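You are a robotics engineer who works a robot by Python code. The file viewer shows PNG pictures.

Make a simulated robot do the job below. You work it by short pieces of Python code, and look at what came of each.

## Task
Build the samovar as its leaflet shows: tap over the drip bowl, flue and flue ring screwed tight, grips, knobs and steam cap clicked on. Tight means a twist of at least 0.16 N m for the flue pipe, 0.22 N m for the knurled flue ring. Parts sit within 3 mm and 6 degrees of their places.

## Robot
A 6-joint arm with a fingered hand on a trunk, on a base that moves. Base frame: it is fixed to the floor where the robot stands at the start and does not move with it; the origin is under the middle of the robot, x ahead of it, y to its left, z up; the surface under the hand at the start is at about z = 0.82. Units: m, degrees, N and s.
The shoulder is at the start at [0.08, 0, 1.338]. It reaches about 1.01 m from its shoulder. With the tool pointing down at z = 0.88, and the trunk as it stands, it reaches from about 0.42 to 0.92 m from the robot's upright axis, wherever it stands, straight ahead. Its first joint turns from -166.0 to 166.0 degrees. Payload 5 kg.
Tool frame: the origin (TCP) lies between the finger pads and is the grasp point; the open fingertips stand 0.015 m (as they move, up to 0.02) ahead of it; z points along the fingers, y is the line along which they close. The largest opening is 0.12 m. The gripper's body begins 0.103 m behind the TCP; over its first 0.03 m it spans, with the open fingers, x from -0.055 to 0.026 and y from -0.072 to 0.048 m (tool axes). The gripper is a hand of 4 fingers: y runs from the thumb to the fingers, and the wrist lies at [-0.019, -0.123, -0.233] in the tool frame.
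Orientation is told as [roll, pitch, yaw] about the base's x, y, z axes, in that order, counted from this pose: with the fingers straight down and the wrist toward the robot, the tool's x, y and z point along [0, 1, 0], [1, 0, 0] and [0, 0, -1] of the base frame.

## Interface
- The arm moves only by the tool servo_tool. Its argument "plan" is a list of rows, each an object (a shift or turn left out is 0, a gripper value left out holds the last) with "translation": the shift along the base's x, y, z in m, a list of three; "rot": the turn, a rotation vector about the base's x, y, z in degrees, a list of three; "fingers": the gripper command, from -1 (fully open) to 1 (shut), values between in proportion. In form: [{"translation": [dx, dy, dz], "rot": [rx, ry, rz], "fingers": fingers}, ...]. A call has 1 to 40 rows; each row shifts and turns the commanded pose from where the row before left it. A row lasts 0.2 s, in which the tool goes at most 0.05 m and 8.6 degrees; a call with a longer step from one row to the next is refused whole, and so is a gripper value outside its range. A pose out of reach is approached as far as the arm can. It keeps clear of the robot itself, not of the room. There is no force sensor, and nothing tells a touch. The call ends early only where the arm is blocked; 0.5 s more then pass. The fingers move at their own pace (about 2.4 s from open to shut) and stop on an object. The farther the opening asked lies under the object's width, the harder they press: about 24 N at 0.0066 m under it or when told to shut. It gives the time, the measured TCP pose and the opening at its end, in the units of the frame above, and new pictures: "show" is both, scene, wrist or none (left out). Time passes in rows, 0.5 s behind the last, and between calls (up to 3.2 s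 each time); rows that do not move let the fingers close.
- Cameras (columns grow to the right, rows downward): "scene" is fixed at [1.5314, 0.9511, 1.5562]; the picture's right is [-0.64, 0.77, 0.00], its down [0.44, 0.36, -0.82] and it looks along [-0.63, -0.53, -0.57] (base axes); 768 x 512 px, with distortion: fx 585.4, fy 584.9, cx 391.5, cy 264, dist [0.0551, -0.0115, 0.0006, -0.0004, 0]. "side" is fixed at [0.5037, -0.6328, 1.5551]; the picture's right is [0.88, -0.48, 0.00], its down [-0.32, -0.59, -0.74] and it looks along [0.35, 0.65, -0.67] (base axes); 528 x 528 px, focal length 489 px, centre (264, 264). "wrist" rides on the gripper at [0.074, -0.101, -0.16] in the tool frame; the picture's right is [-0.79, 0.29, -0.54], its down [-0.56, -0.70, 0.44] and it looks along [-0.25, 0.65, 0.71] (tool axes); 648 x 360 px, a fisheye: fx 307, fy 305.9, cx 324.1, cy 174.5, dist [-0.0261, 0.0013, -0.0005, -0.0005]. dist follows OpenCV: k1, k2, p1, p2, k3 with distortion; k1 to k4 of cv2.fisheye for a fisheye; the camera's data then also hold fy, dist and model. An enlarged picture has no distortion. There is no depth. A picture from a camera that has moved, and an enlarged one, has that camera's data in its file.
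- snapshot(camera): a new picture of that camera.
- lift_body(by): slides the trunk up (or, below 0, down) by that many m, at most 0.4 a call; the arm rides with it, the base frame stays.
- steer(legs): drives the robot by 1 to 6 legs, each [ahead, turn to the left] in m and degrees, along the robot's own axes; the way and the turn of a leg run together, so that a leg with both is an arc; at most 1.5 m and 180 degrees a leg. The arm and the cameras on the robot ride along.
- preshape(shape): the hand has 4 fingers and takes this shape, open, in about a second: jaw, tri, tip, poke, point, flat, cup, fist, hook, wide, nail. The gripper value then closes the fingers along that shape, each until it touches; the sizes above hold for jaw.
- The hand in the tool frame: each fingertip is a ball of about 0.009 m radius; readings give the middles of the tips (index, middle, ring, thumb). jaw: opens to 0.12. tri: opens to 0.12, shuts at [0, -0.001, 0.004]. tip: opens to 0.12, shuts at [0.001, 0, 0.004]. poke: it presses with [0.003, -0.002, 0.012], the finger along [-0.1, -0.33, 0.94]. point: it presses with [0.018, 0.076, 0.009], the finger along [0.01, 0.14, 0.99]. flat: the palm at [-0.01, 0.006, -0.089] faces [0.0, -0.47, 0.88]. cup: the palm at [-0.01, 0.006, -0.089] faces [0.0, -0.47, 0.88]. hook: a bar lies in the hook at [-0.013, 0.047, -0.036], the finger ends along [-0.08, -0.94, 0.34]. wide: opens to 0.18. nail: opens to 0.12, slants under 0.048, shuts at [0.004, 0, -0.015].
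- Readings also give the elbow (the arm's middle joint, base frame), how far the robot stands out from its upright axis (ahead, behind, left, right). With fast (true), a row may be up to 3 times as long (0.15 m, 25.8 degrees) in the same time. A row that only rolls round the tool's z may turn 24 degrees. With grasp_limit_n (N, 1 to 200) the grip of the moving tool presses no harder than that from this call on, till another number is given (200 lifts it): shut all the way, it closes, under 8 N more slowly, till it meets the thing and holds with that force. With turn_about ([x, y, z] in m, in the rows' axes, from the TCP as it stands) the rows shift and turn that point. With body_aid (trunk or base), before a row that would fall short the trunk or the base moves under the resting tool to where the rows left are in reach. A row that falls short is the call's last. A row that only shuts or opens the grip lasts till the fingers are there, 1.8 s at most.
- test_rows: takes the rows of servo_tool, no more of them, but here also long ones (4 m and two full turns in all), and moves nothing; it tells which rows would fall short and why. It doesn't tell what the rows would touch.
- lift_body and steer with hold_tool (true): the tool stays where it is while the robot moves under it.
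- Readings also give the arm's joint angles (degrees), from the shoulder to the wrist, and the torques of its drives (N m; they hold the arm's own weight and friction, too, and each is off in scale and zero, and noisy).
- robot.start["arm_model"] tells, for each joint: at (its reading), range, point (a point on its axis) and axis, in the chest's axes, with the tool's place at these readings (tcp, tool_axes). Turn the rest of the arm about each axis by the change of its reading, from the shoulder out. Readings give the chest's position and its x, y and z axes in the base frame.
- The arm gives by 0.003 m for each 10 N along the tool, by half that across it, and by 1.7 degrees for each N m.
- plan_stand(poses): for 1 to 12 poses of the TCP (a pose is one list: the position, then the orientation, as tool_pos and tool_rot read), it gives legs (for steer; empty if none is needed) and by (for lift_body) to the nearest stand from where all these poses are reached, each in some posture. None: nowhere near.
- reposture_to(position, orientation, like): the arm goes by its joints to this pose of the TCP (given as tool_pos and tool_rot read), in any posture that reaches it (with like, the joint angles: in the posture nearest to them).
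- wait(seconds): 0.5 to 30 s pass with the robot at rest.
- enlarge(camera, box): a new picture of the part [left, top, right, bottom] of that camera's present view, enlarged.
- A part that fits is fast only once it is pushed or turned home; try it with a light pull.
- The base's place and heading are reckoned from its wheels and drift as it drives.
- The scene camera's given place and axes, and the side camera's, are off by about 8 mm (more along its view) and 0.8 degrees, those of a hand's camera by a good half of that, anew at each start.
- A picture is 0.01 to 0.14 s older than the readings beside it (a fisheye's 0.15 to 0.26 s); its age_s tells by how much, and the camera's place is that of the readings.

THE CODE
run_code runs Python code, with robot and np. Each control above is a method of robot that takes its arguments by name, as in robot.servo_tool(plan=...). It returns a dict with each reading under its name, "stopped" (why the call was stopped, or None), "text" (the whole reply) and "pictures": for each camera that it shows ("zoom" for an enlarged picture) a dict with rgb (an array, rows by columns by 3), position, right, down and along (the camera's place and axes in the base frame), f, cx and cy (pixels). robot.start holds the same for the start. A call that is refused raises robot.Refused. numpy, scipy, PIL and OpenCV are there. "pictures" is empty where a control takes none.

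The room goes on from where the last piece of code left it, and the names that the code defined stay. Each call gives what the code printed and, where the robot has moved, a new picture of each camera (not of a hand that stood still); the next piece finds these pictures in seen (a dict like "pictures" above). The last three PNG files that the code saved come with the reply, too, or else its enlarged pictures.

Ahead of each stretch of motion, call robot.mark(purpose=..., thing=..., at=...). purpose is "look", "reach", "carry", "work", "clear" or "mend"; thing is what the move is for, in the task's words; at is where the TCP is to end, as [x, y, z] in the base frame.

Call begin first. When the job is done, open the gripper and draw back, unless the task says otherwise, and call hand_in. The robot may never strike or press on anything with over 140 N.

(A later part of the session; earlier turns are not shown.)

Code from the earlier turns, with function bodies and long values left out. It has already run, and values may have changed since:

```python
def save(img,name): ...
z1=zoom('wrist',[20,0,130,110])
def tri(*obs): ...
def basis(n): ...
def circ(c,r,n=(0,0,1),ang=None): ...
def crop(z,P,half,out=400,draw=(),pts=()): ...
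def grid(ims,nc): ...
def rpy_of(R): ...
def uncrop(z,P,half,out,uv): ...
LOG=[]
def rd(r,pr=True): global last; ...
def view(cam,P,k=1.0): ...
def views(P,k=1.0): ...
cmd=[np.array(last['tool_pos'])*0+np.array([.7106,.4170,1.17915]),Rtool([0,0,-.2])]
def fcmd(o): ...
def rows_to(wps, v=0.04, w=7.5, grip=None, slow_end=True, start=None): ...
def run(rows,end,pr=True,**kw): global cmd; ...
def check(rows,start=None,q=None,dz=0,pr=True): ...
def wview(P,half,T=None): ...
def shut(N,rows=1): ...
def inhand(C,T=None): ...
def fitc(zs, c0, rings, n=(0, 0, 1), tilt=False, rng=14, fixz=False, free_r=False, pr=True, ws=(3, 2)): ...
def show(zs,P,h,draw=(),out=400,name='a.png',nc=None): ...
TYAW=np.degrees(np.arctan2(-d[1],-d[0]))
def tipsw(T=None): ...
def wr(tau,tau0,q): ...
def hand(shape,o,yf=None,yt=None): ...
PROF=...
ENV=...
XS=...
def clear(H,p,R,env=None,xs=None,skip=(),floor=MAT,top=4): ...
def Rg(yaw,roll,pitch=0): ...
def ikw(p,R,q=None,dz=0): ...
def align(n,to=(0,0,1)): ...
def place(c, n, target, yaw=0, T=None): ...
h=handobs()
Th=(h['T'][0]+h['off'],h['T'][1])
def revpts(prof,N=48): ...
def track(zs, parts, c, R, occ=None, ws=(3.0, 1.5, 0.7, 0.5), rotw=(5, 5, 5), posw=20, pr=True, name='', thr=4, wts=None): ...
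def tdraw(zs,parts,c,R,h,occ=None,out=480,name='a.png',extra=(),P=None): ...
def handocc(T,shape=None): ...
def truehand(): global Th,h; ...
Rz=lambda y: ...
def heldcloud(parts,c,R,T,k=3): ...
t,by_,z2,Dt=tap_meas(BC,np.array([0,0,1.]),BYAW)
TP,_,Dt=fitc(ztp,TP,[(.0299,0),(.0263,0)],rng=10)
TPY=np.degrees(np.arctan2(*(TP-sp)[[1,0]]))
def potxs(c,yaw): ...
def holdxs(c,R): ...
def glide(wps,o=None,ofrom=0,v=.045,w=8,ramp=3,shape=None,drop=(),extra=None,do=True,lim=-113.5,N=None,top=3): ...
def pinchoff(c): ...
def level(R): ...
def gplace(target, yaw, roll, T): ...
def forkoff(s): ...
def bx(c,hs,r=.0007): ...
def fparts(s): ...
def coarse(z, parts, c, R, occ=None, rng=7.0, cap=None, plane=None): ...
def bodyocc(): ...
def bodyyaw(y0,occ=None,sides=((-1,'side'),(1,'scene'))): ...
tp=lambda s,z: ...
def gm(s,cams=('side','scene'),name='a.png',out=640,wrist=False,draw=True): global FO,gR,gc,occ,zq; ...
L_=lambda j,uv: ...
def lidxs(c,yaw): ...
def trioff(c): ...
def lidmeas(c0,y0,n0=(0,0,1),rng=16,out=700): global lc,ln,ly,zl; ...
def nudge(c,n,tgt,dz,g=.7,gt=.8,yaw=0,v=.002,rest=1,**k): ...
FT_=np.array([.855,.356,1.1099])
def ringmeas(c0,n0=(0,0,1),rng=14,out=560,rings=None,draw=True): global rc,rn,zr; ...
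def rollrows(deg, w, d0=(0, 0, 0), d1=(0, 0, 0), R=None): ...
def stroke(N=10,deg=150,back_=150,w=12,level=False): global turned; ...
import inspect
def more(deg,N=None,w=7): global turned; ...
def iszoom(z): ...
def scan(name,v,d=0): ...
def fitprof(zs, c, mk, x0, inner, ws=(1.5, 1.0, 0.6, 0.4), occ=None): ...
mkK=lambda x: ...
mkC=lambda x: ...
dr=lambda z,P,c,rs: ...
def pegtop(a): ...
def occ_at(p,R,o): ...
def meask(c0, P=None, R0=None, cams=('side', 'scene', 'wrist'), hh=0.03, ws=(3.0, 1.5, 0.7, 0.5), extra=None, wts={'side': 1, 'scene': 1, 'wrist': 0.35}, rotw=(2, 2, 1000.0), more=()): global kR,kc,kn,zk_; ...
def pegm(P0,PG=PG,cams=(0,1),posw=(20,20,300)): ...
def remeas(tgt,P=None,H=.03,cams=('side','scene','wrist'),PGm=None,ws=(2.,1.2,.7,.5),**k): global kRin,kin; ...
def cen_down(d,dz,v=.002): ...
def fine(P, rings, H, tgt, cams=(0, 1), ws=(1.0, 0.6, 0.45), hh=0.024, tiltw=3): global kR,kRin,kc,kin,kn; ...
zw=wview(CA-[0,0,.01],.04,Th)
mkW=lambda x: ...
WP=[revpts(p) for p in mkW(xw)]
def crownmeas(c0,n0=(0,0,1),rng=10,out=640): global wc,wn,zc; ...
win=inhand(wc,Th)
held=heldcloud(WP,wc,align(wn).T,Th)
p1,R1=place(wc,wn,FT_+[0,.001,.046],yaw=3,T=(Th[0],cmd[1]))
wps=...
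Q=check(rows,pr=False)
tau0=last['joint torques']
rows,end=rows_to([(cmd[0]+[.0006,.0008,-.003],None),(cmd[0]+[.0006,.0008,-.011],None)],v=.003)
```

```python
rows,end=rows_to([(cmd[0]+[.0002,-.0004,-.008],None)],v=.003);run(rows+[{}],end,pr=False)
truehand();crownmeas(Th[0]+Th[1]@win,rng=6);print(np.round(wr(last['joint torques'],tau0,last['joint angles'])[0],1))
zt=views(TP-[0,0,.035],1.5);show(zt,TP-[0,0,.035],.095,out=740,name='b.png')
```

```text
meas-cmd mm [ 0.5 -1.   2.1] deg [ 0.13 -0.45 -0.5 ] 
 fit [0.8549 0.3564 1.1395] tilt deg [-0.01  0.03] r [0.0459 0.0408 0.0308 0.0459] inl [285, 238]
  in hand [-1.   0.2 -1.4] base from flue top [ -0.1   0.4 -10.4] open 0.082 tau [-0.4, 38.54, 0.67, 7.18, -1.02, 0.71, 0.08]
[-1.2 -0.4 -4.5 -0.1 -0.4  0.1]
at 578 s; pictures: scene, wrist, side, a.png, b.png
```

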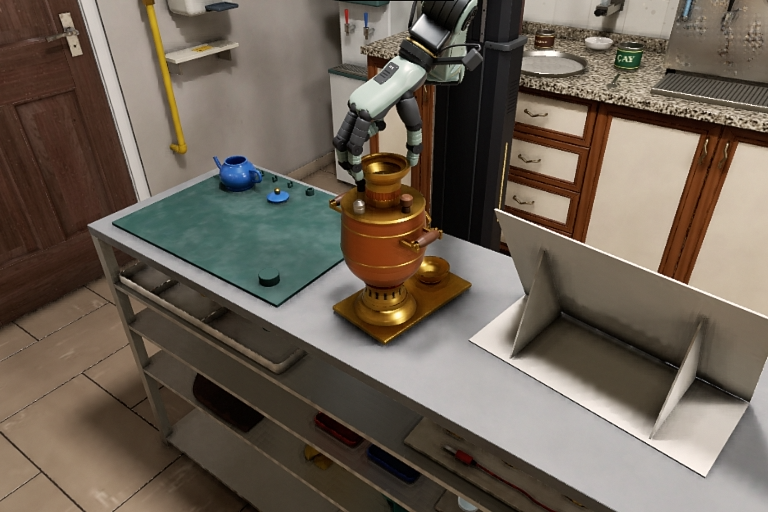

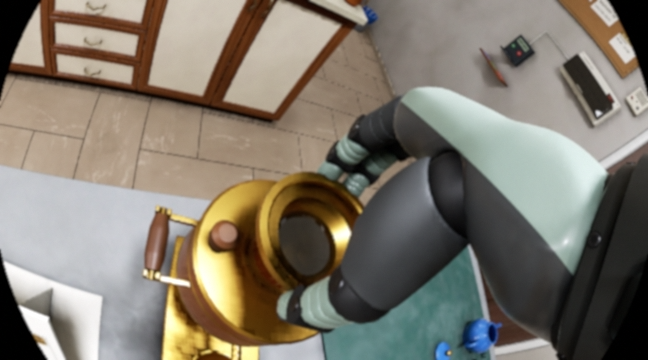

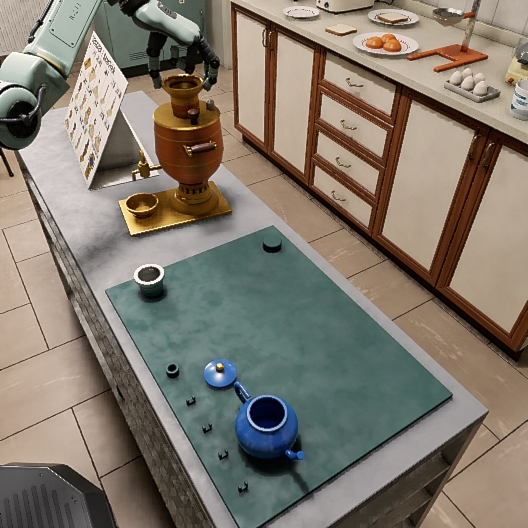

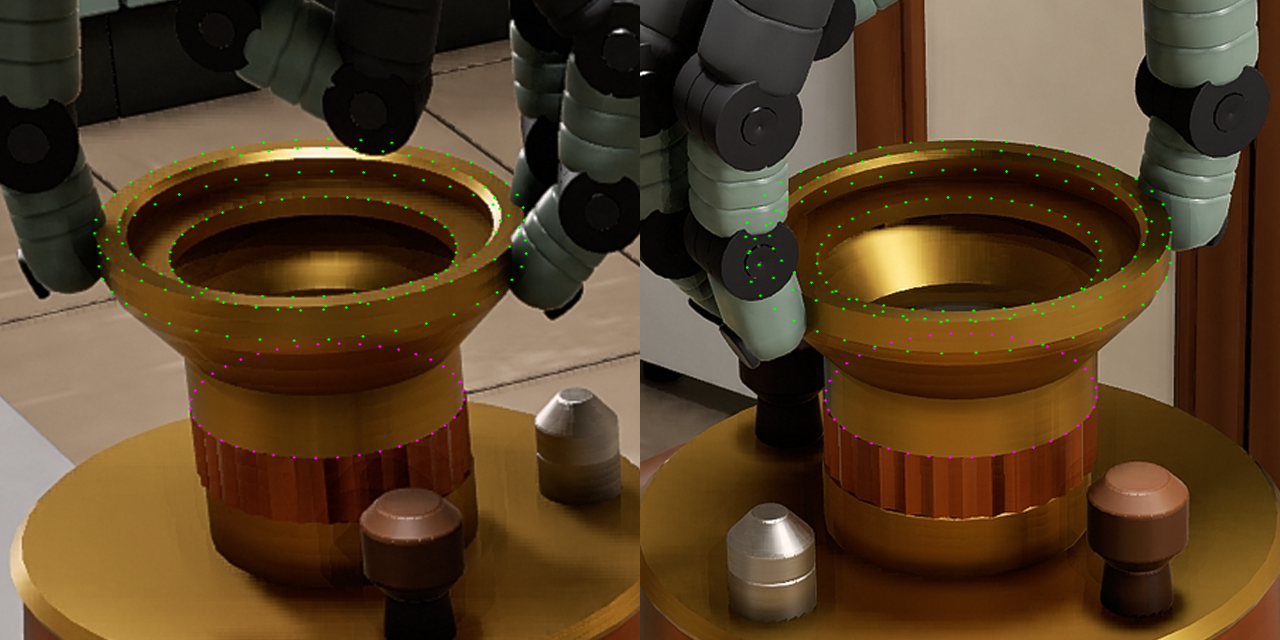

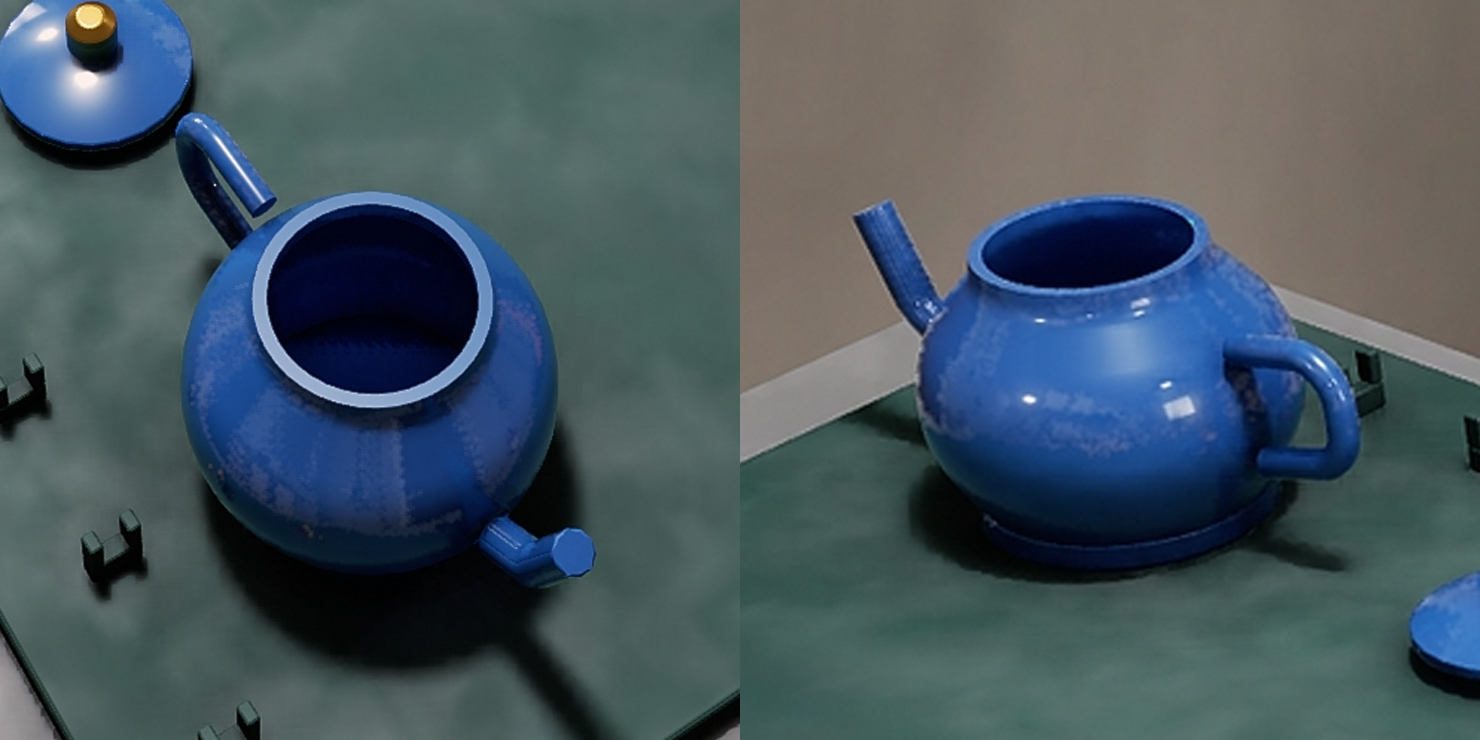

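```python
WC=wc.copy();ENV['crownT']=('crown',WC-[0,0,.04])
TP,_,D=fitc(zt,TP,[(.0299,0),(.0263,0)],rng=6,ws=(3,2))
hs=np.array([.006,.013,.021,.029,.037,.045,.053,.061,.067])
mkT=lambda x:[[(x[0],0),(x[0],-.007)],[(r,-hh) for r,hh in zip(x[1:10],hs)],[(x[10],-x[11]),(x[10],-x[12])]]
TPc,xt=fitprof(zt,TP,mkT,np.array([.030,.0305,.037,.043,.0465,.048,.048,.0455,.041,.036,.038,.0675,.0735]),lambda x:[(x[0],0),(.0263,0)],ws=(3,2,1.2,.8,.5))
TPP=[revpts(p) for p in mkT(xt)]
save(grid([crop(z,TP-[0,0,.035],.095,740,draw=dr(z,TPP,TPc,[(xt[0],0)])+[potxs(TPc,TPY)[:,:3]]) for z in zt],2),'a.png')
```

```text
fit [ 0.7029 -0.291   0.9032] tilt deg [-0. -0.] r [0.0299 0.0263] inl [239, 175]
[ 0.7029 -0.291   0.9032] [29.97 30.37 36.6  43.72 47.27 48.49 48.4  45.62 41.   38.76 35.14 67.5  75.25] 853 1018
at 578 s; pictures: a.png
```

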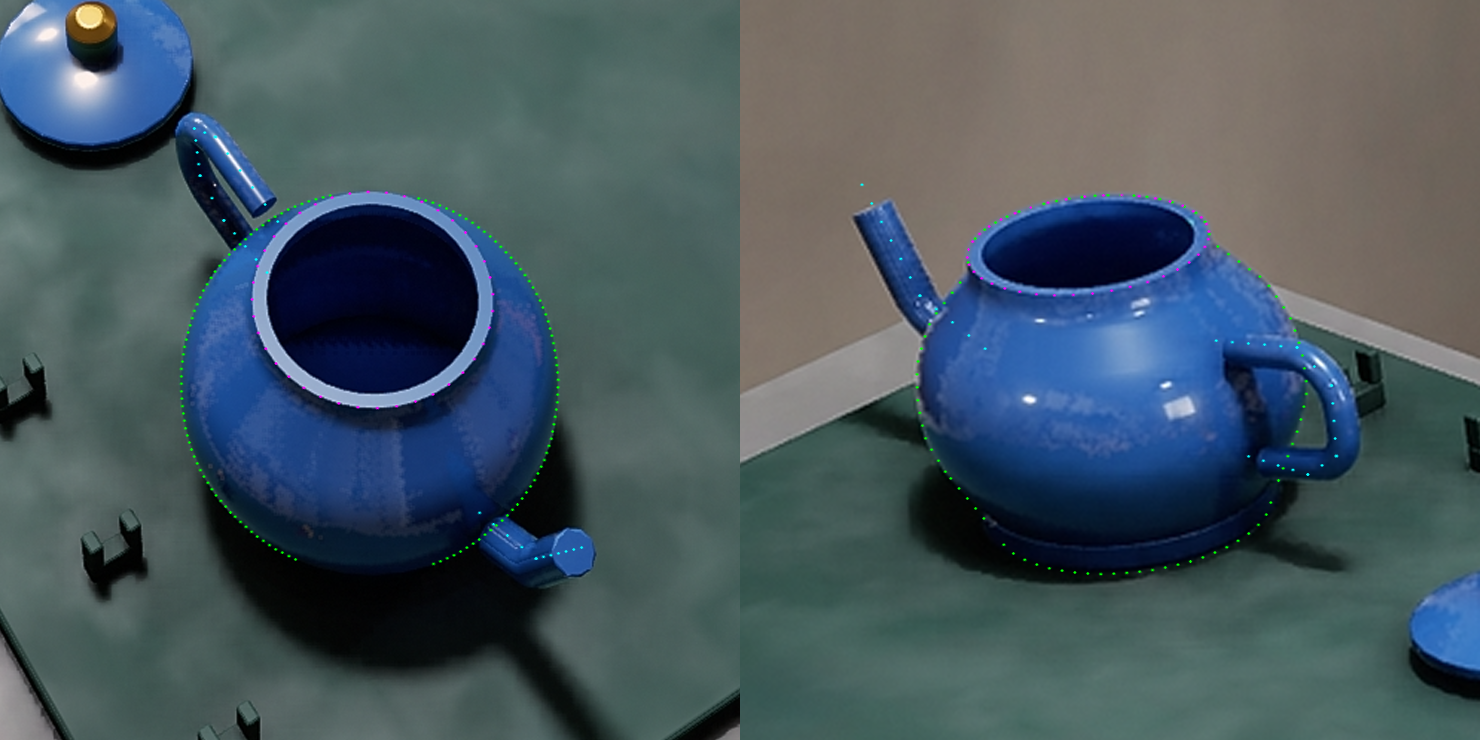

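```python
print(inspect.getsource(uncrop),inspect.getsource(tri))
zt2=views(TP-[0,0,.035],1.05)
c_,_,D=fitc([zt2[1]],np.r_[TP[:2],.8296],[(.038,0,'near'),(.038,.006,'near')],fixz=True,free_r=True,rng=0,ws=(6,4,2))
save(crop(zt2[1],TP-[0,0,.05],.06,900,draw=[circ(np.r_[TP[:2],.8296],.038,np.array([0,0,1.]))[::3],circ(np.r_[TP[:2],.8356],.038,np.array([0,0,1.]))[::3]]),'a.png')
```

```text
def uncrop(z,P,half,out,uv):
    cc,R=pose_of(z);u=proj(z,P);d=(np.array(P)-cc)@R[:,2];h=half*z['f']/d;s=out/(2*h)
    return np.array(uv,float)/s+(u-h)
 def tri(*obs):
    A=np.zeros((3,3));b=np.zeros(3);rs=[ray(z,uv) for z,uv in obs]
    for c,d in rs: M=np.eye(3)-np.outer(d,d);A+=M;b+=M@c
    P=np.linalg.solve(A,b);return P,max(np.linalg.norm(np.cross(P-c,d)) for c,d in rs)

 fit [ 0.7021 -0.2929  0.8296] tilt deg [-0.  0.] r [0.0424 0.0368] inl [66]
at 578 s; pictures: a.png
```

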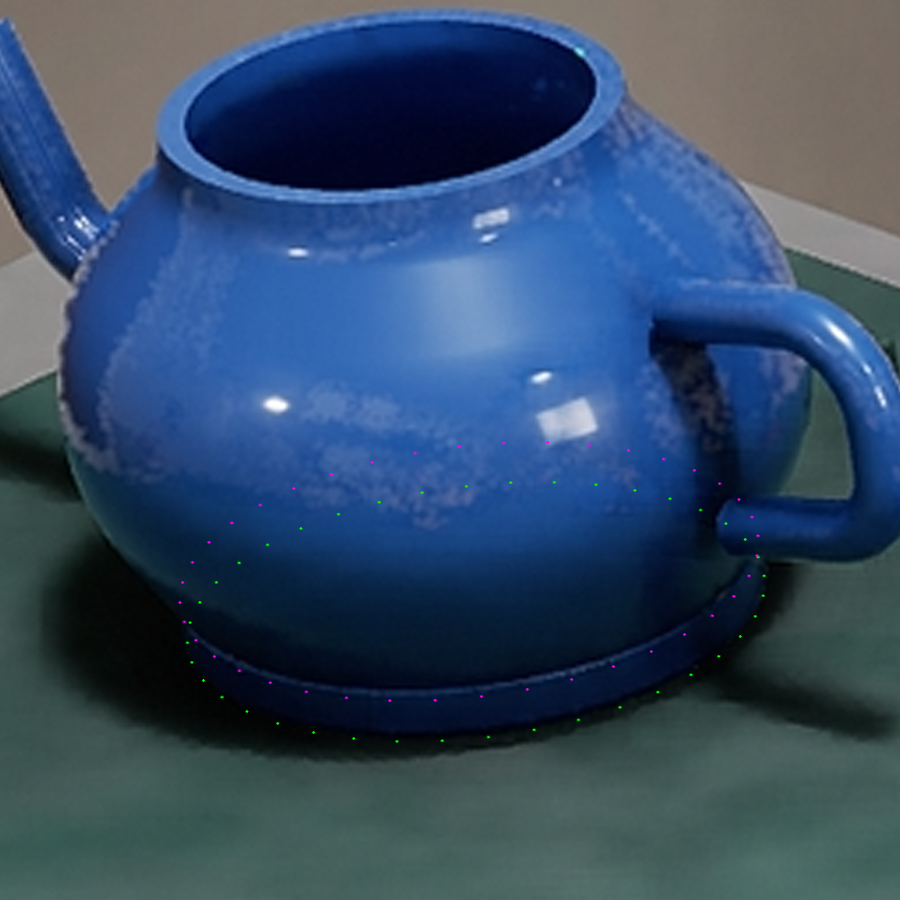

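```python
Pc=TP-[0,0,.035]
def T2(a,b):
    P,e=tri((zt[0],uncrop(zt[0],Pc,.095,740,a)),(zt[1],uncrop(zt[1],Pc,.095,740,(b[0]-740,b[1]))));d=P-TP;print(np.round(P,4),round(e*1e3,1),'r',round(np.hypot(*d[:2]),4),'az',round(np.degrees(np.arctan2(d[1],d[0])),1),'dz',round(d[2],4));return P
T2((574,552),(872,208));T2((264,209),(1228,352));T2((532,566),(920,315));T2((197,127),(1305,355))
def tube(a,b,r,N=14):
    a=np.array(a,float);b=np.array(b,float);n=(b-a)/np.linalg.norm(b-a);u,v,_=basis(n);t=np.linspace(0,2*np.pi,N,endpoint=False);C=np.outer(np.cos(t),u)*r+np.outer(np.sin(t),v)*r;return np.vstack([a+C,b+C])
xt[10]=.038;xt[11]=.066;xt[12]=.0724;xt[9]=.036
def potparts(s):
    P=[revpts(p) for p in mkT(xt)];X=lambda r,z:[r,0,z]
    P+=[tube(X(-s[0],s[1]),X(-s[2],s[3]),.0054),tube(X(-.045,-.044),X(-s[0],s[1]),.0054)]
    hp=[X(.042,s[4]),X(.066,s[5]),X(.0745,s[5]-.004),X(s[6],-.024),X(s[6]-.001,-.04),X(.071,s[7]),X(.046,s[7]-.002)]
    P+=[tube(a,b,.0038) for a,b in zip(hp[:-1],hp[1:])];return P
sp=[.066,-.036,.078,-.0082,-.0195,-.0135,.0795,-.047]
POT=potparts(sp);tc,tR=track(zt,POT,TP,Rz(TPY),None,ws=(3,2,1,.6),name='pot')
tdraw(zt,POT,tc,tR,.095,out=740,P=Pc)
```

```text
[ 0.7143 -0.3679  0.8953] 0.0 r 0.0777 az -81.5 dz -0.0079
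[ 0.6968 -0.2461  0.8848] 0.9 r 0.0453 az 97.7 dz -0.0184
[ 0.7129 -0.3558  0.8681] 0.8 r 0.0656 az -81.2 dz -0.0351
[ 0.6918 -0.2193  0.8905] 1.9 r 0.0725 az 98.8 dz -0.0128
  pot [ 0.7029 -0.2903  0.9025] tilt [-0.51  0.12] yaw 98.36 inl [(367, 501), (122, 281)]
at 578 s; pictures: a.png
```

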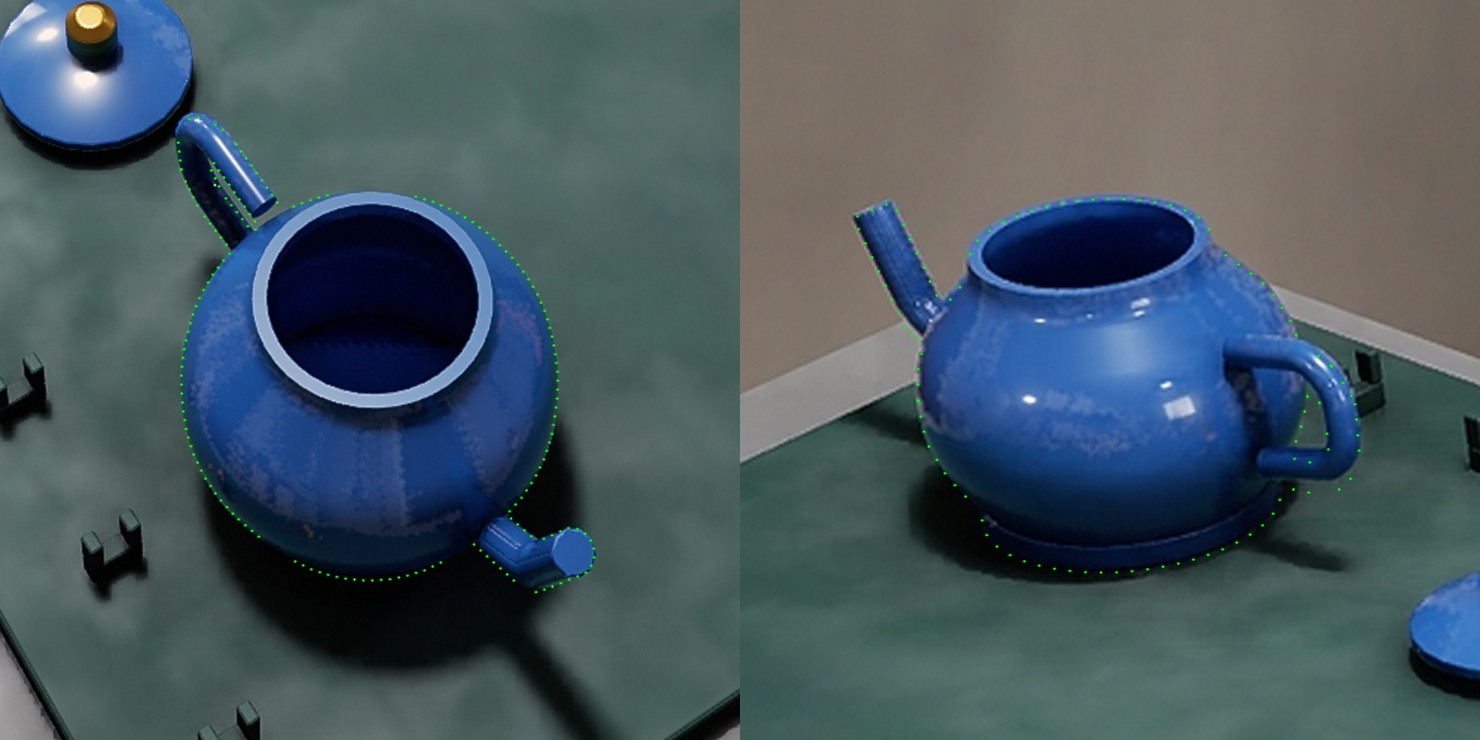

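```python
sp=[.0656,-.035,.0777,-.008,-.0185,-.0135,.0795,-.0435];POT=potparts(sp)
PROF['teapot']=[(.038,0),(.038,.006),(.041,.0114),(.0456,.0194),(.0484,.0274),(.0486,.0354),(.0473,.0434),(.0437,.0514),(.0366,.0594),(.0304,.0664),(.030,.0724)];ENV['teapot']=('teapot',TP-[0,0,.0724]);XS['pot']=potxs(TP,TPY)
Rk=Rg(TPY-90,0);TG=TP-[0,0,.044];pT=TG+[0,0,.0045]+Rk@np.array([.007,0,0])-[0,0,.001]
print(clear(hand('jaw',.12),pT,Rk,top=5),clear(hand('jaw',.097),pT,Rk,top=5),ikw(pT,Rk)[0].round())
pe=WC+[0,0,-.007+.0724-.044+.0045];Re=Rg(TYAW,0);print(ikw(pe+Re@np.array([.007,0,0]),Re)[0].round(),ikw(pe+[0,0,.04],Re)[0].round(),clear(hand('jaw',.115),pe+Re@np.array([.007,0,0]),Re,top=4))
wps=[(cmd[0]+[0,0,.03],cmd[1]),(np.array([.86,.25,1.168]),Rg(-20,0)),(np.array([.79,-.05,1.07]),Rg(-5,0)),(pT+[0,0,.105],Rk)]
last_o=last['opening'];last['opening']=.106
rows,end=glide(wps,v=.042,ramp=4,do=False,top=5);Q=check(rows,pr=False);print(Q[:,5].round(),Q[:,3].round());last['opening']=last_o
```

```text
[(6.3, 'hold1', 'thT'), (7.5, 'teapot', 'mid'), (19.2, 'floor', 'idxT'), (49.2, 'pot', 'idx'), (49.4, 'hold0', 'thT')] [(0.1, 'teapot', 'th'), (7.7, 'hold1', 'thT'), (19.2, 'floor', 'idxT'), (44.7, 'pot', 'ringT'), (49.0, 'hold0', 'thT')] [ 40.  17.   0.  91.  27. -82. -46.]
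[ -35.   54.    0.   78.  -23. -101.   29.] [ -34.   57.    0.   79.  -23. -105.   27.] [(20.9, 'crownT', 'midT'), (56.2, 'flue', 'midT'), (60.6, 'capT', 'midT'), (62.5, 'ring', 'midT')]
22 rows; qmin [ -37.   21.   70.  -33. -109.  -39.] qmax [ 40.  56. 115.  27. -97.  48.] step 6.0 err 0.0 OK
 sweep [(6.7, 'crownT', 'thT', 0), (34.7, 'capT', 'idxT', 0), (35.4, 'flue', 'midT', 0), (39.0, 'ring', 'midT', 0), (50.6, 'lid', 'midT', 0)]
[-104. -105. -107. -108. -109. -109. -109. -109. -109. -108. -107. -106. -104. -103. -102. -100.  -99.  -98.  -97.  -97.  -97.  -97.] [ 70.  72.  77.  83.  89.  95. 100. 105. 109. 111. 113. 115. 115. 115. 115. 113. 111. 108. 106. 103. 102. 102.]
at 578 s; pictures: none, as the robot has not moved
```

```python
robot.mark(purpose='clear',thing='crown',at=[float(x) for x in cmd[0]+[0,0,.03]])
run([{'fingers':fcmd(.108)}],cmd,pr=False);print(last['opening'],last['fingertips']);assert last['opening']>.1
robot.mark(purpose='reach',thing='teapot',at=[float(x) for x in pT])
glide(wps,o=.12,ofrom=4,v=.042,ramp=4)
rd(robot.preshape(shape='jaw'),False)
glide([(pT+[0,0,.022],Rk)],v=.022,ramp=3)
def jawoff(c):
    truehand();tw=tipsw(Th);print(' part in tool mm',np.round(inhand(c,Th)*1e3,1),'heights',np.round((tw[:,2]-c[2])*1e3,1),'radii',np.round(np.hypot(*(tw-c)[:,:2].T)*1e3,1),'hand off',np.round(h['off']*1e3,1),len(h['obs']));return inhand(c,Th),tw
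ih,tw=jawoff(TG)
zs=views(TG,1.6);show(zs,TG+[0,0,.02],.095,draw=[circ(TG,.0486,np.array([0,0,1.]))[::3],tw],out=700)
```

```text
meas-cmd mm [ 0.2 -1.   1.3] deg [ 0.04 -0.41 -0.5 ] 
0.1061 [[0.0115, 0.063, 0.0057], [-0.0103, 0.0627, 0.0048], [-0.0323, -0.0082, -0.0667], [-0.0005, -0.0638, 0.0029]]
22 rows; qmin [ -37.   21.   70.  -33. -109.  -39.] qmax [ 40.  56. 115.  27. -97.  48.] step 6.0 err 0.0 OK
 sweep [(6.8, 'crownT', 'thT', 0), (34.7, 'capT', 'idxT', 0), (35.4, 'flue', 'midT', 0)]
 sweep [(44.1, 'crownT', 'thT', 0), (62.6, 'teapot', 'midT', 17), (72.1, 'knobR', 'thT', 0)]
 meas-cmd mm [ 2.1 -0.   0.7] deg [ 0.08  0.11 -0.37] 
 open 0.1136 [[0.0105, 0.0634, 0.0068], [-0.0104, 0.0689, 0.0052], [-0.0323, -0.0082, -0.0667], [0.0002, -0.0699, 0.0025]]
7 rows; qmin [ 40.  18.  94.  27. -96. -45.] qmax [ 40.  22. 102.  27. -86. -39.] step 3.0 err 0.0 OK
 sweep [(10.8, 'teapot', 'midT', 6), (27.3, 'hold1', 'thT', 6), (41.2, 'floor', 'idxT', 6)]
 meas-cmd mm [ 0.3 -0.6  1.2] deg [ 0.08  0.11 -0.47] 
 open 0.1135 [[0.0083, 0.0632, 0.0052], [-0.0141, 0.0694, 0.0049], [-0.0346, 0.0702, 0.0008], [0.0002, -0.0699, 0.0025]]
 part in tool mm [-7.5  0.7 27.6] heights [22.3 22.6 26.7 25.3] radii [64.5 69.1 74.7 70.9] hand off [-1.   1.1  1. ] 4
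at 589 s; pictures: scene, wrist, side, a.png
```

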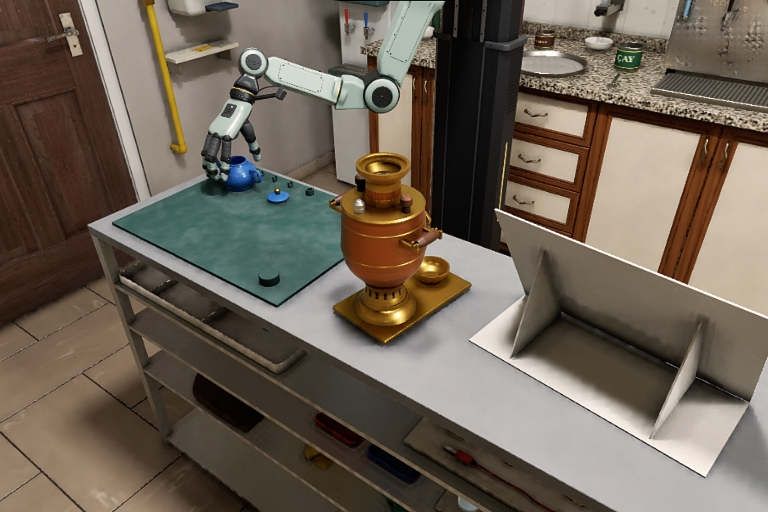

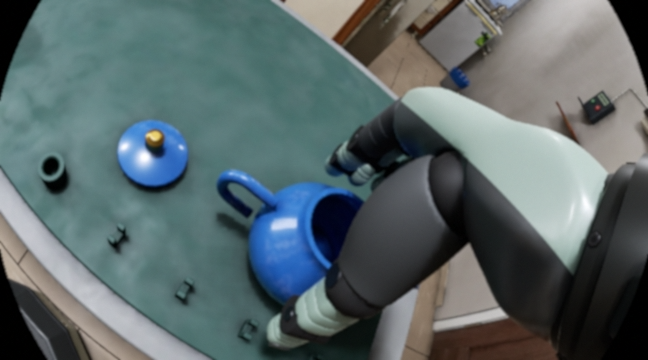

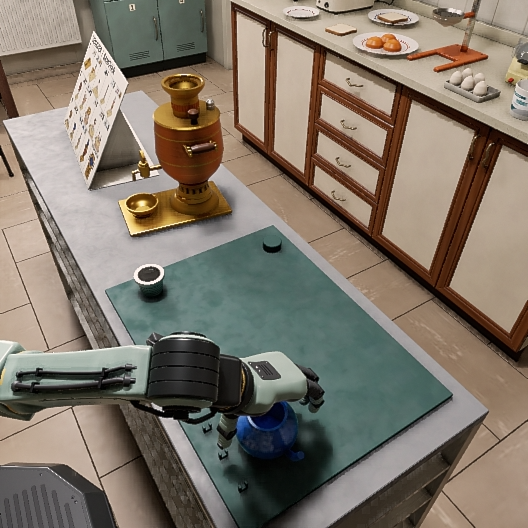

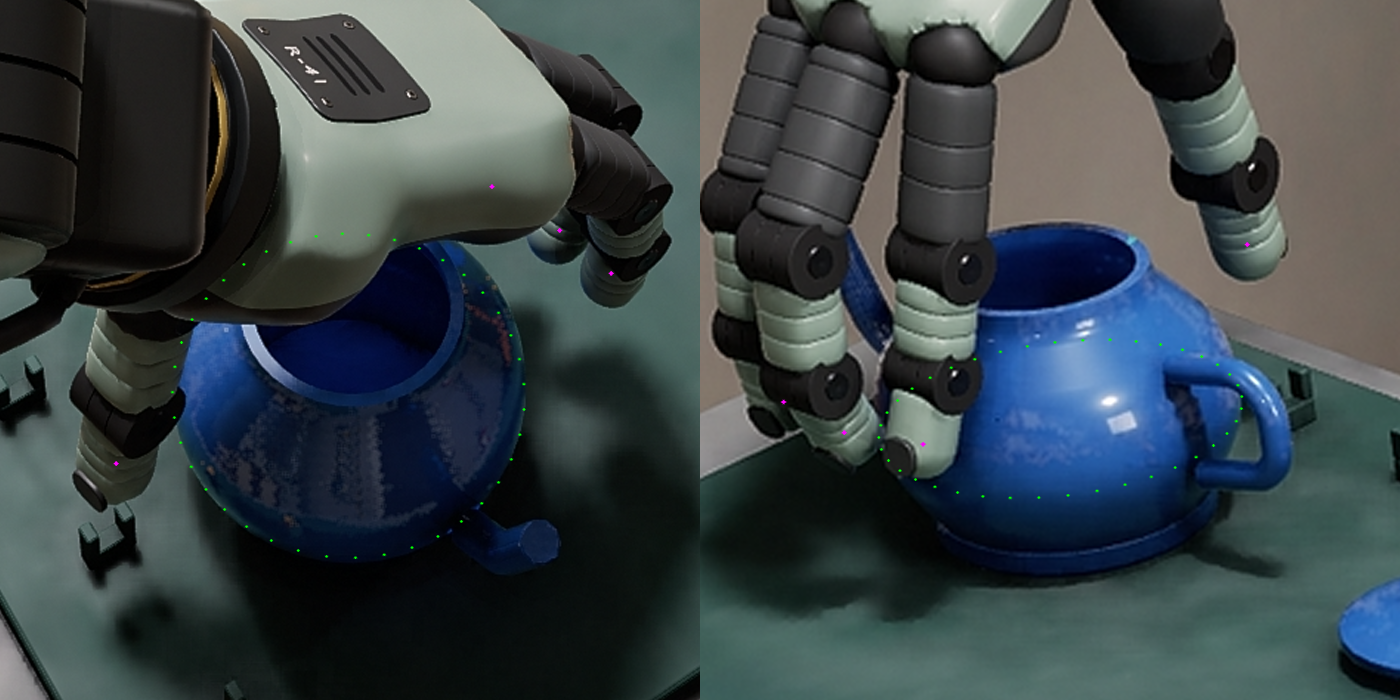

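```python
dd=cmd[1]@np.array([-.0005,.0003,0])+[0,0,-.0242]
rows,end=rows_to([(cmd[0]+dd,None)],v=.01);run(rows,end,pr=False)
ih,tw=jawoff(TG);assert abs(ih[2]-.0035)<.002 and abs(ih[0]+.007)<.003 and abs(ih[1])<.003
shut(12);assert .085<last['opening']<.102
def potmeas(c0,R0,ws=(3,2,1,.6),out=700,rng=8,extra=None):
    global zt,tc,tn,tR,ty
    truehand();oc=handocc(Th);oc=oc if extra is None else np.vstack([oc,extra]);zt=views(c0-[0,0,.035],1.5)
    tc,tR=track(zt,POT,c0,R0,oc,ws=ws,name='pot');tn=tR[:,2];ty=np.degrees(np.arctan2(tR[1,0],tR[0,0]))
    print('  in hand',np.round(inhand(tc,Th)*1e3,1),'axis in hand',np.round(np.degrees(tn@Th[1])[:2],1),'yaw-hand',round(ty-rpy_of(Th[1])[2],1),'open',last['opening'],last['fingertips'],'tau',last['joint torques'])
    tdraw(zt,POT,tc,tR,.095,occ=oc,out=out,P=tc-[0,0,.035],extra=[circ(tc,.0299,tn)[::3]])
tauT=last['joint torques']
potmeas(TP,Rz(TPY))
```

```text
meas-cmd mm [-0.1 -0.6  1. ] deg [ 0.17  0.23 -0.47] 
 part in tool mm [-6.9  0.4  2.6] heights [-2.8 -2.6  1.4  0.3] radii [64.6 69.3 75.1 70.7] hand off [-0.6  0.9  0.3] 4
t 594.6 pos [0.7018, -0.2853, 0.8619] rot [0.1, 0.2, 7.9] open 0.0979 stop None 
 q [40.5, 17.2, 0.0, 90.3, 27.1, -82.2, -46.2] tau [-1.05, 26.15, 0.73, 8.59, 1.34, 0.9, 0.12] chest [0.1285, -0.0014, 1.4065] 
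 tips [[0.0073, 0.0608, 0.0054], [-0.0139, 0.0579, 0.005], [-0.0361, 0.0568, 0.001], [-0.0001, -0.0522, 0.0048]]
 meas-cmd mm [-0.4 -0.8  1.4] deg [ 0.07  0.21 -0.47] 
  pot [ 0.7059 -0.2908  0.9029] tilt [-0.38 -1.01] yaw 98.99 inl [(167, 231), (71, 176)]
  in hand [ -6.9   3.3 -41.1] axis in hand [-0.8 -0.7] yaw-hand 91.1 open 0.0979 [[0.0073, 0.0608, 0.0054], [-0.0139, 0.0579, 0.005], [-0.0361, 0.0568, 0.001], [-0.0001, -0.0522, 0.0048]] tau [-1.05, 26.15, 0.73, 8.59, 1.34, 0.9, 0.12]
at 595 s; pictures: scene, wrist, side, a.png
```

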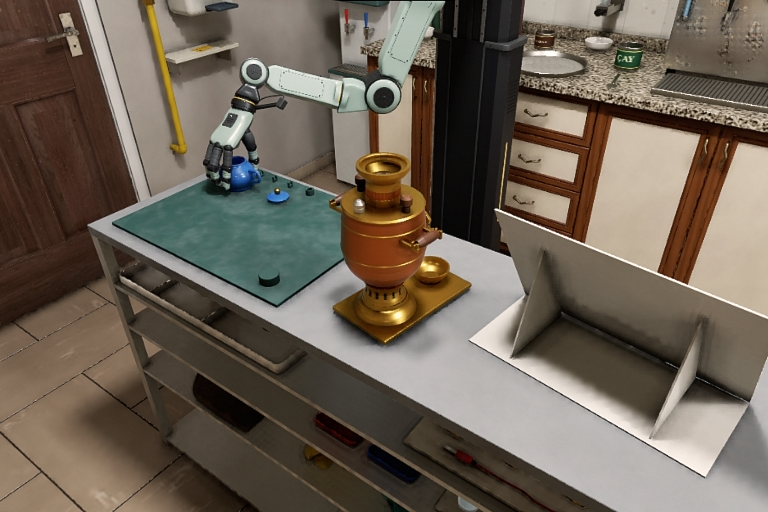

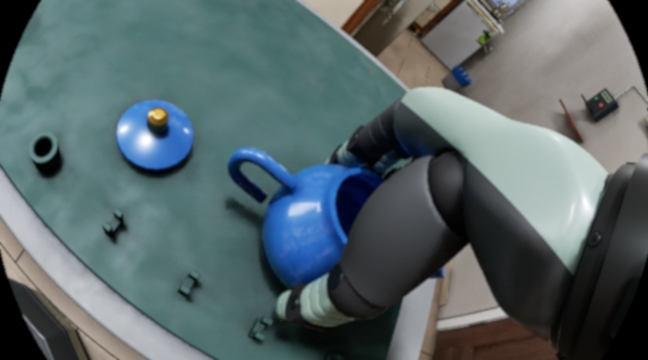

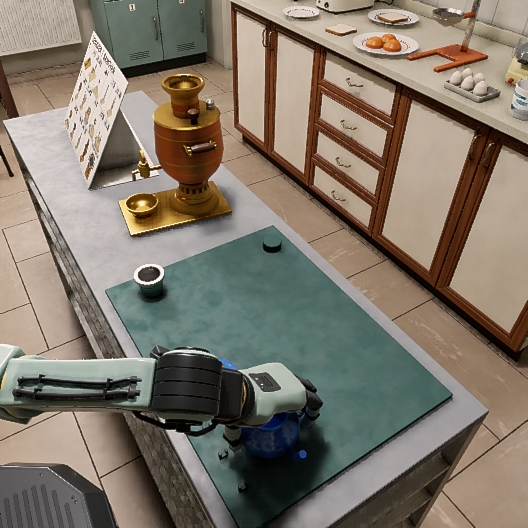

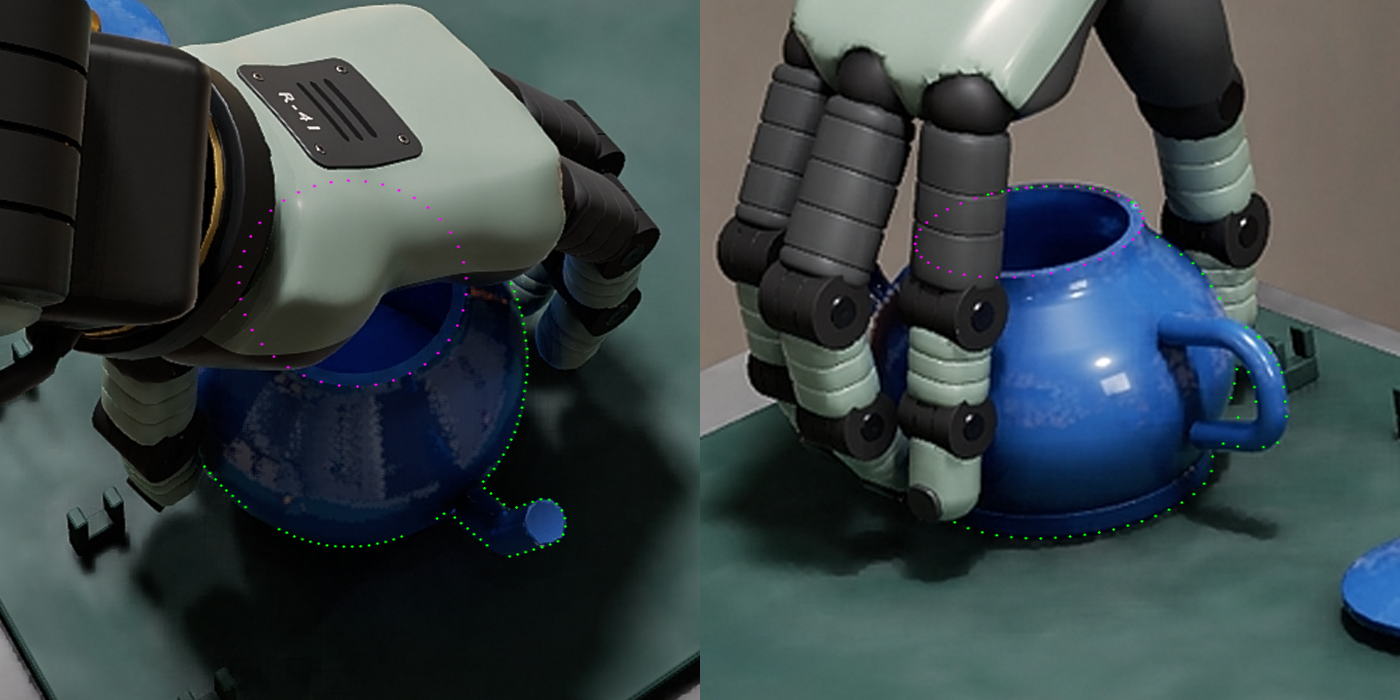

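```python
r=robot.test_rows(plan=[{}]);print(r['text'][:500])
r=robot.snapshot(camera='scene');print({k:v for k,v in r.items() if k not in('pictures',)})
z1=view('scene',TG+[.05,0,.02],.7);z2=view('side',TG+[.05,0,.0],.8);z3_=wview(TG+[.05,0,.0],.05,Th)
save(grid([crop(z,TG+[.05,0,.015],.05,520,draw=[tipsw(Th)]) for z in(z1,z2,z3_)],3),'a.png')
for i,L in enumerate(LOG):
    if L['shape'] in('jaw','wide') : print(i,L['t'],L['shape'],L['opening'],L['fingertips'])
```

```text
every row is in reach
fingertips at the last pose, as now bent (base frame): [[0.762, -0.269, 0.856], [0.762, -0.291, 0.857], [0.764, -0.313, 0.861], [0.651, -0.293, 0.858]]
{'stopped': None, 'text': 'taken', 'taken': ''}
Traceback (most recent call last):
  File "code261", line 3, in <module>
    z1=view('scene',TG+[.05,0,.02],.7);z2=view('side',TG+[.05,0,.0],.8);z3_=wview(TG+[.05,0,.0],.05,Th)
                                                                            ~~~~~^^^^^^^^^^^^^^^^^^^^^^
  File "code21", line 37, in wview
    T=T or mpose();c,R=wpose(T);q=(np.array(P)-c)@R;u=fish(q[:2]/q[2]);h=max(20,half/np.linalg.norm(q)*307*1.15)
                       ~~~~~^^^
  File "code21", line 35, in wpose
    W=W or WC;return T[0]+T[1]@W[0],T[1]@W[1]
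                          ~~~~^~~~~
ValueError: matmul: Input operand 1 does not have enough dimensions (has 0, gufunc core with signature (n?,k),(k,m?)->(n?,m?) requires 1)
at 595 s; pictures: scene, wrist, side, 1345_zoom.png, 1346_zoom.png
```

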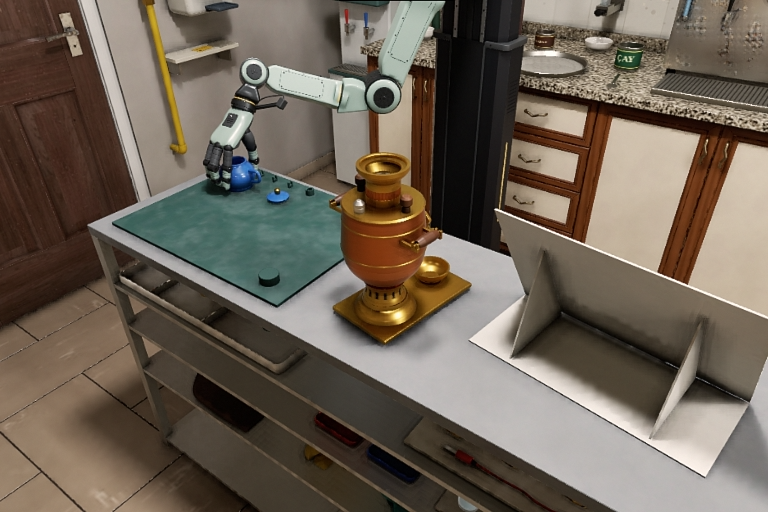

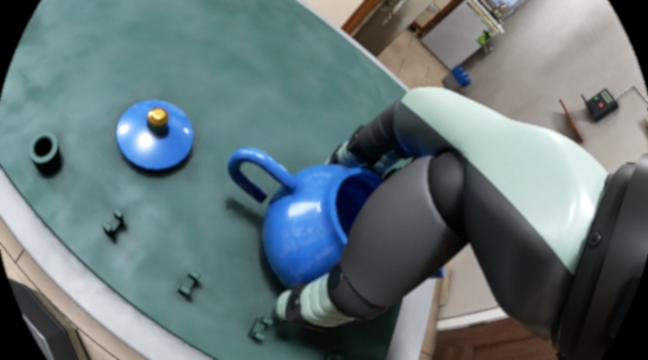

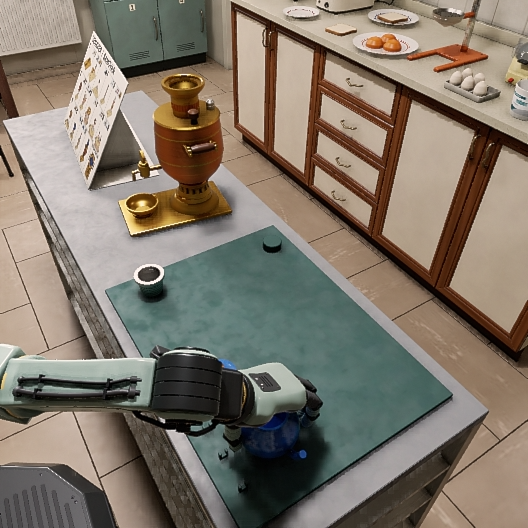

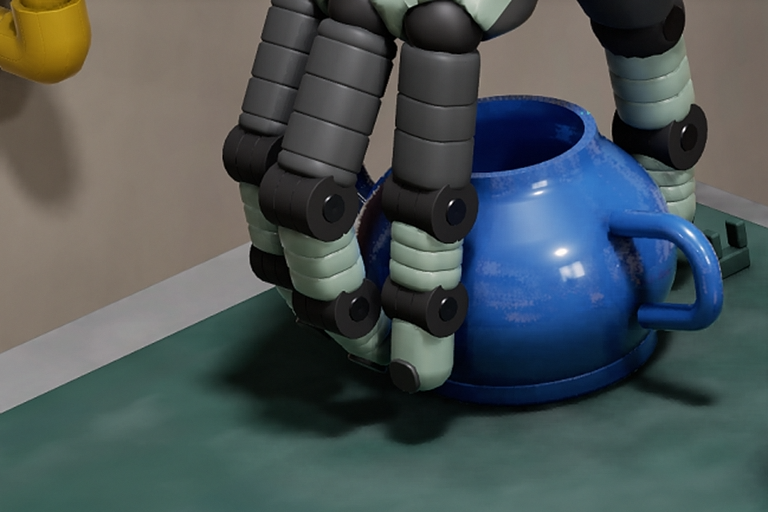

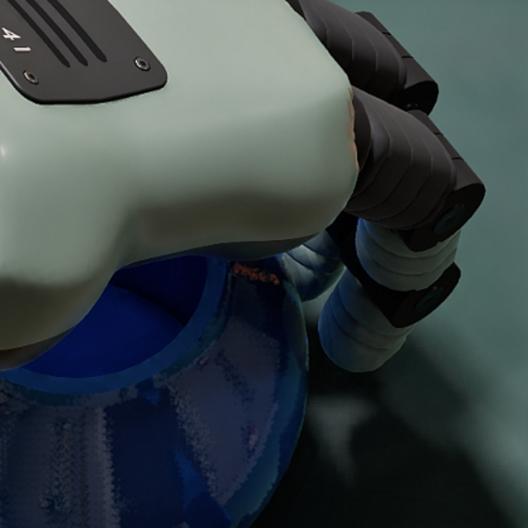

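```python
CRT=WC.copy()
T_=zw['T'];c_,R_=zw['pose'];WC=(T_[1].T@(c_-T_[0]),T_[1].T@R_);print(WC)
z3_=wview(TG+[.05,0,.0],.05,Th)
save(grid([crop(z,TG+[.05,0,.015],.05,520,draw=[tipsw(Th)]) for z in(z1,z2,z3_)],3),'a.png')
for i,L in enumerate(LOG):
    if L['shape'] in('jaw','wide') : print(i,L['t'],L['shape'],L['opening'],[[round(a*1e3) for a in t] for t in L['fingertips']])
```

```text
(array([ 0.0708, -0.1027, -0.1617]), array([[-0.7906, -0.5615, -0.2443],
       [ 0.2948, -0.6987,  0.6519],
       [-0.5367,  0.4434,  0.7179]]))
0 1.9 jaw 0.1196 [[8, 68, 4], [-14, 68, 5], [-36, 69, 0], [0, -69, 1]]
1 3.4 jaw 0.1196 [[8, 68, 4], [-14, 68, 5], [-36, 69, 0], [0, -69, 1]]
87 228.9 wide 0.1786 [[8, 97, -17], [-15, 96, -16], [-37, 93, -19], [-1, -100, -18]]
88 232.0 wide 0.068 [[8, 42, 5], [-14, 42, 5], [-36, 44, 0], [0, -43, 3]]
89 233.3 wide 0.0539 [[9, 36, 4], [-14, 36, 4], [-36, 37, 0], [0, -37, 3]]
90 235.2 wide 0.105 [[8, 62, 5], [-14, 56, 6], [-35, 60, 1], [-2, -50, 6]]
91 236.6 wide 0.1149 [[8, 68, 3], [-14, 65, 6], [-34, 68, 1], [0, -45, 8]]
92 238.4 wide 0.1143 [[8, 68, 3], [-14, 67, 5], [-36, 69, 0], [-2, -43, 7]]
93 240.9 wide 0.1198 [[8, 67, 5], [-14, 68, 5], [-35, 69, -1], [1, -69, 3]]
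94 243.7 wide 0.0462 [[7, 32, 5], [-14, 32, 5], [-35, 33, 0], [0, -33, 4]]
95 245.4 wide 0.0462 [[7, 32, 5], [-14, 32, 5], [-35, 33, 0], [0, -33, 4]]
96 247.6 wide 0.0916 [[8, 46, 6], [-14, 50, 6], [-35, 54, 0], [-1, -41, 6]]
97 249.1 wide 0.1119 [[7, 60, 5], [-14, 51, 6], [-34, 55, 1], [-3, -46, 6]]
98 249.6 wide 0.1151 [[7, 60, 5], [-15, 55, 6], [-34, 57, 0], [0, -39, 5]]
99 250.1 wide 0.116 [[7, 60, 5], [-16, 57, 7], [-36, 60, 1], [-5, -36, 5]]
100 250.6 wide 0.1172 [[7, 60, 5], [-16, 57, 5], [-36, 60, 0], [-7, -34, 3]]
101 256.2 wide 0.1171 [[7, 60, 5], [-14, 57, 6], [-36, 59, 1], [-6, -35, 4]]
102 257.1 wide 0.1182 [[7, 60, 5], [-14, 57, 6], [-37, 61, 1], [-6, -34, 4]]
103 258.1 wide 0.1184 [[7, 60, 5], [-14, 57, 6], [-36, 59, -1], [-6, -34, 4]]
104 259.4 wide 0.1184 [[7, 60, 5], [-14, 57, 6], [-36, 60, 1], [-6, -34, 4]]
105 264.9 wide 0.1175 [[7, 60, 5], [-14, 57, 6], [-36, 59, 0], [-6, -35, 4]]
106 270.1 wide 0.118 [[7, 60, 5], [-14, 57, 6], [-36, 59, 0], [-6, -35, 4]]
109 274.6 jaw 0.114 [[8, 65, 5], [-15, 66, 5], [-36, 64, 2], [3, -66, 4]]
110 276.6 jaw 0.0402 [[7, 30, 5], [-14, 30, 5], [-37, 31, 0], [1, -30, 4]]
111 279.3 jaw 0.0 [[10, 3, 5], [-13, 5, 3], [-37, 9, 0], [2, -12, 4]]
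112 281.9 jaw 0.0 [[5, 5, 4], [-15, 5, 4], [-35, 8, 1], [0, -12, 4]]
113 283.4 jaw 0.0 [[5, 5, 4], [-15, 5, 4], [-35, 8, 1], [0, -12, 4]]
114 290.4 jaw 0.0 [[8, 4, 5], [-14, 5, 4], [-36, 8, 0], [0, -11, 3]]
115 291.5 jaw 0.0 [[8, 4, 5], [-14, 5, 4], [-36, 8, 0], [0, -11, 3]]
116 293.1 jaw 0.0 [[8, 4, 5], [-14, 5, 4], [-36, 8, 0], [0, -11, 3]]
117 297.0 jaw 0.0 [[8, 4, 5], [-14, 5, 2], [-36, 8, 0], [0, -11, 3]]
118 298.4 jaw 0.0 [[7, 4, 5], [-15, 4, 4], [-35, 9, 0], [0, -10, 3]]
119 300.1 jaw 0.0195 [[7, 20, 6], [-14, 18, 5], [-35, 24, 1], [0, -20, 4]]
120 303.7 jaw 0.0195 [[7, 20, 6], [-14, 20, 5], [-36, 21, 0], [0, -20, 4]]
121 307.4 jaw 0.0192 [[7, 20, 6], [-14, 20, 5], [-36, 21, 0], [-1, -21, 4]]
240 585.7 jaw 0.1135 [[8, 63, 5], [-14, 69, 5], [-34, 59, 2], [0, -70, 2]]
241 587.6 jaw 0.1135 [[8, 63, 5], [-14, 69, 5], [-35, 70, 1], [0, -70, 2]]
242 592.1 jaw 0.1135 [[8, 63, 5], [-14, 69, 5], [-35, 70, 1], [0, -70, 2]]
243 594.6 jaw 0.0979 [[7, 61, 5], [-14, 58, 5], [-36, 57, 1], [0, -52, 5]]
at 595 s; pictures: a.png
```

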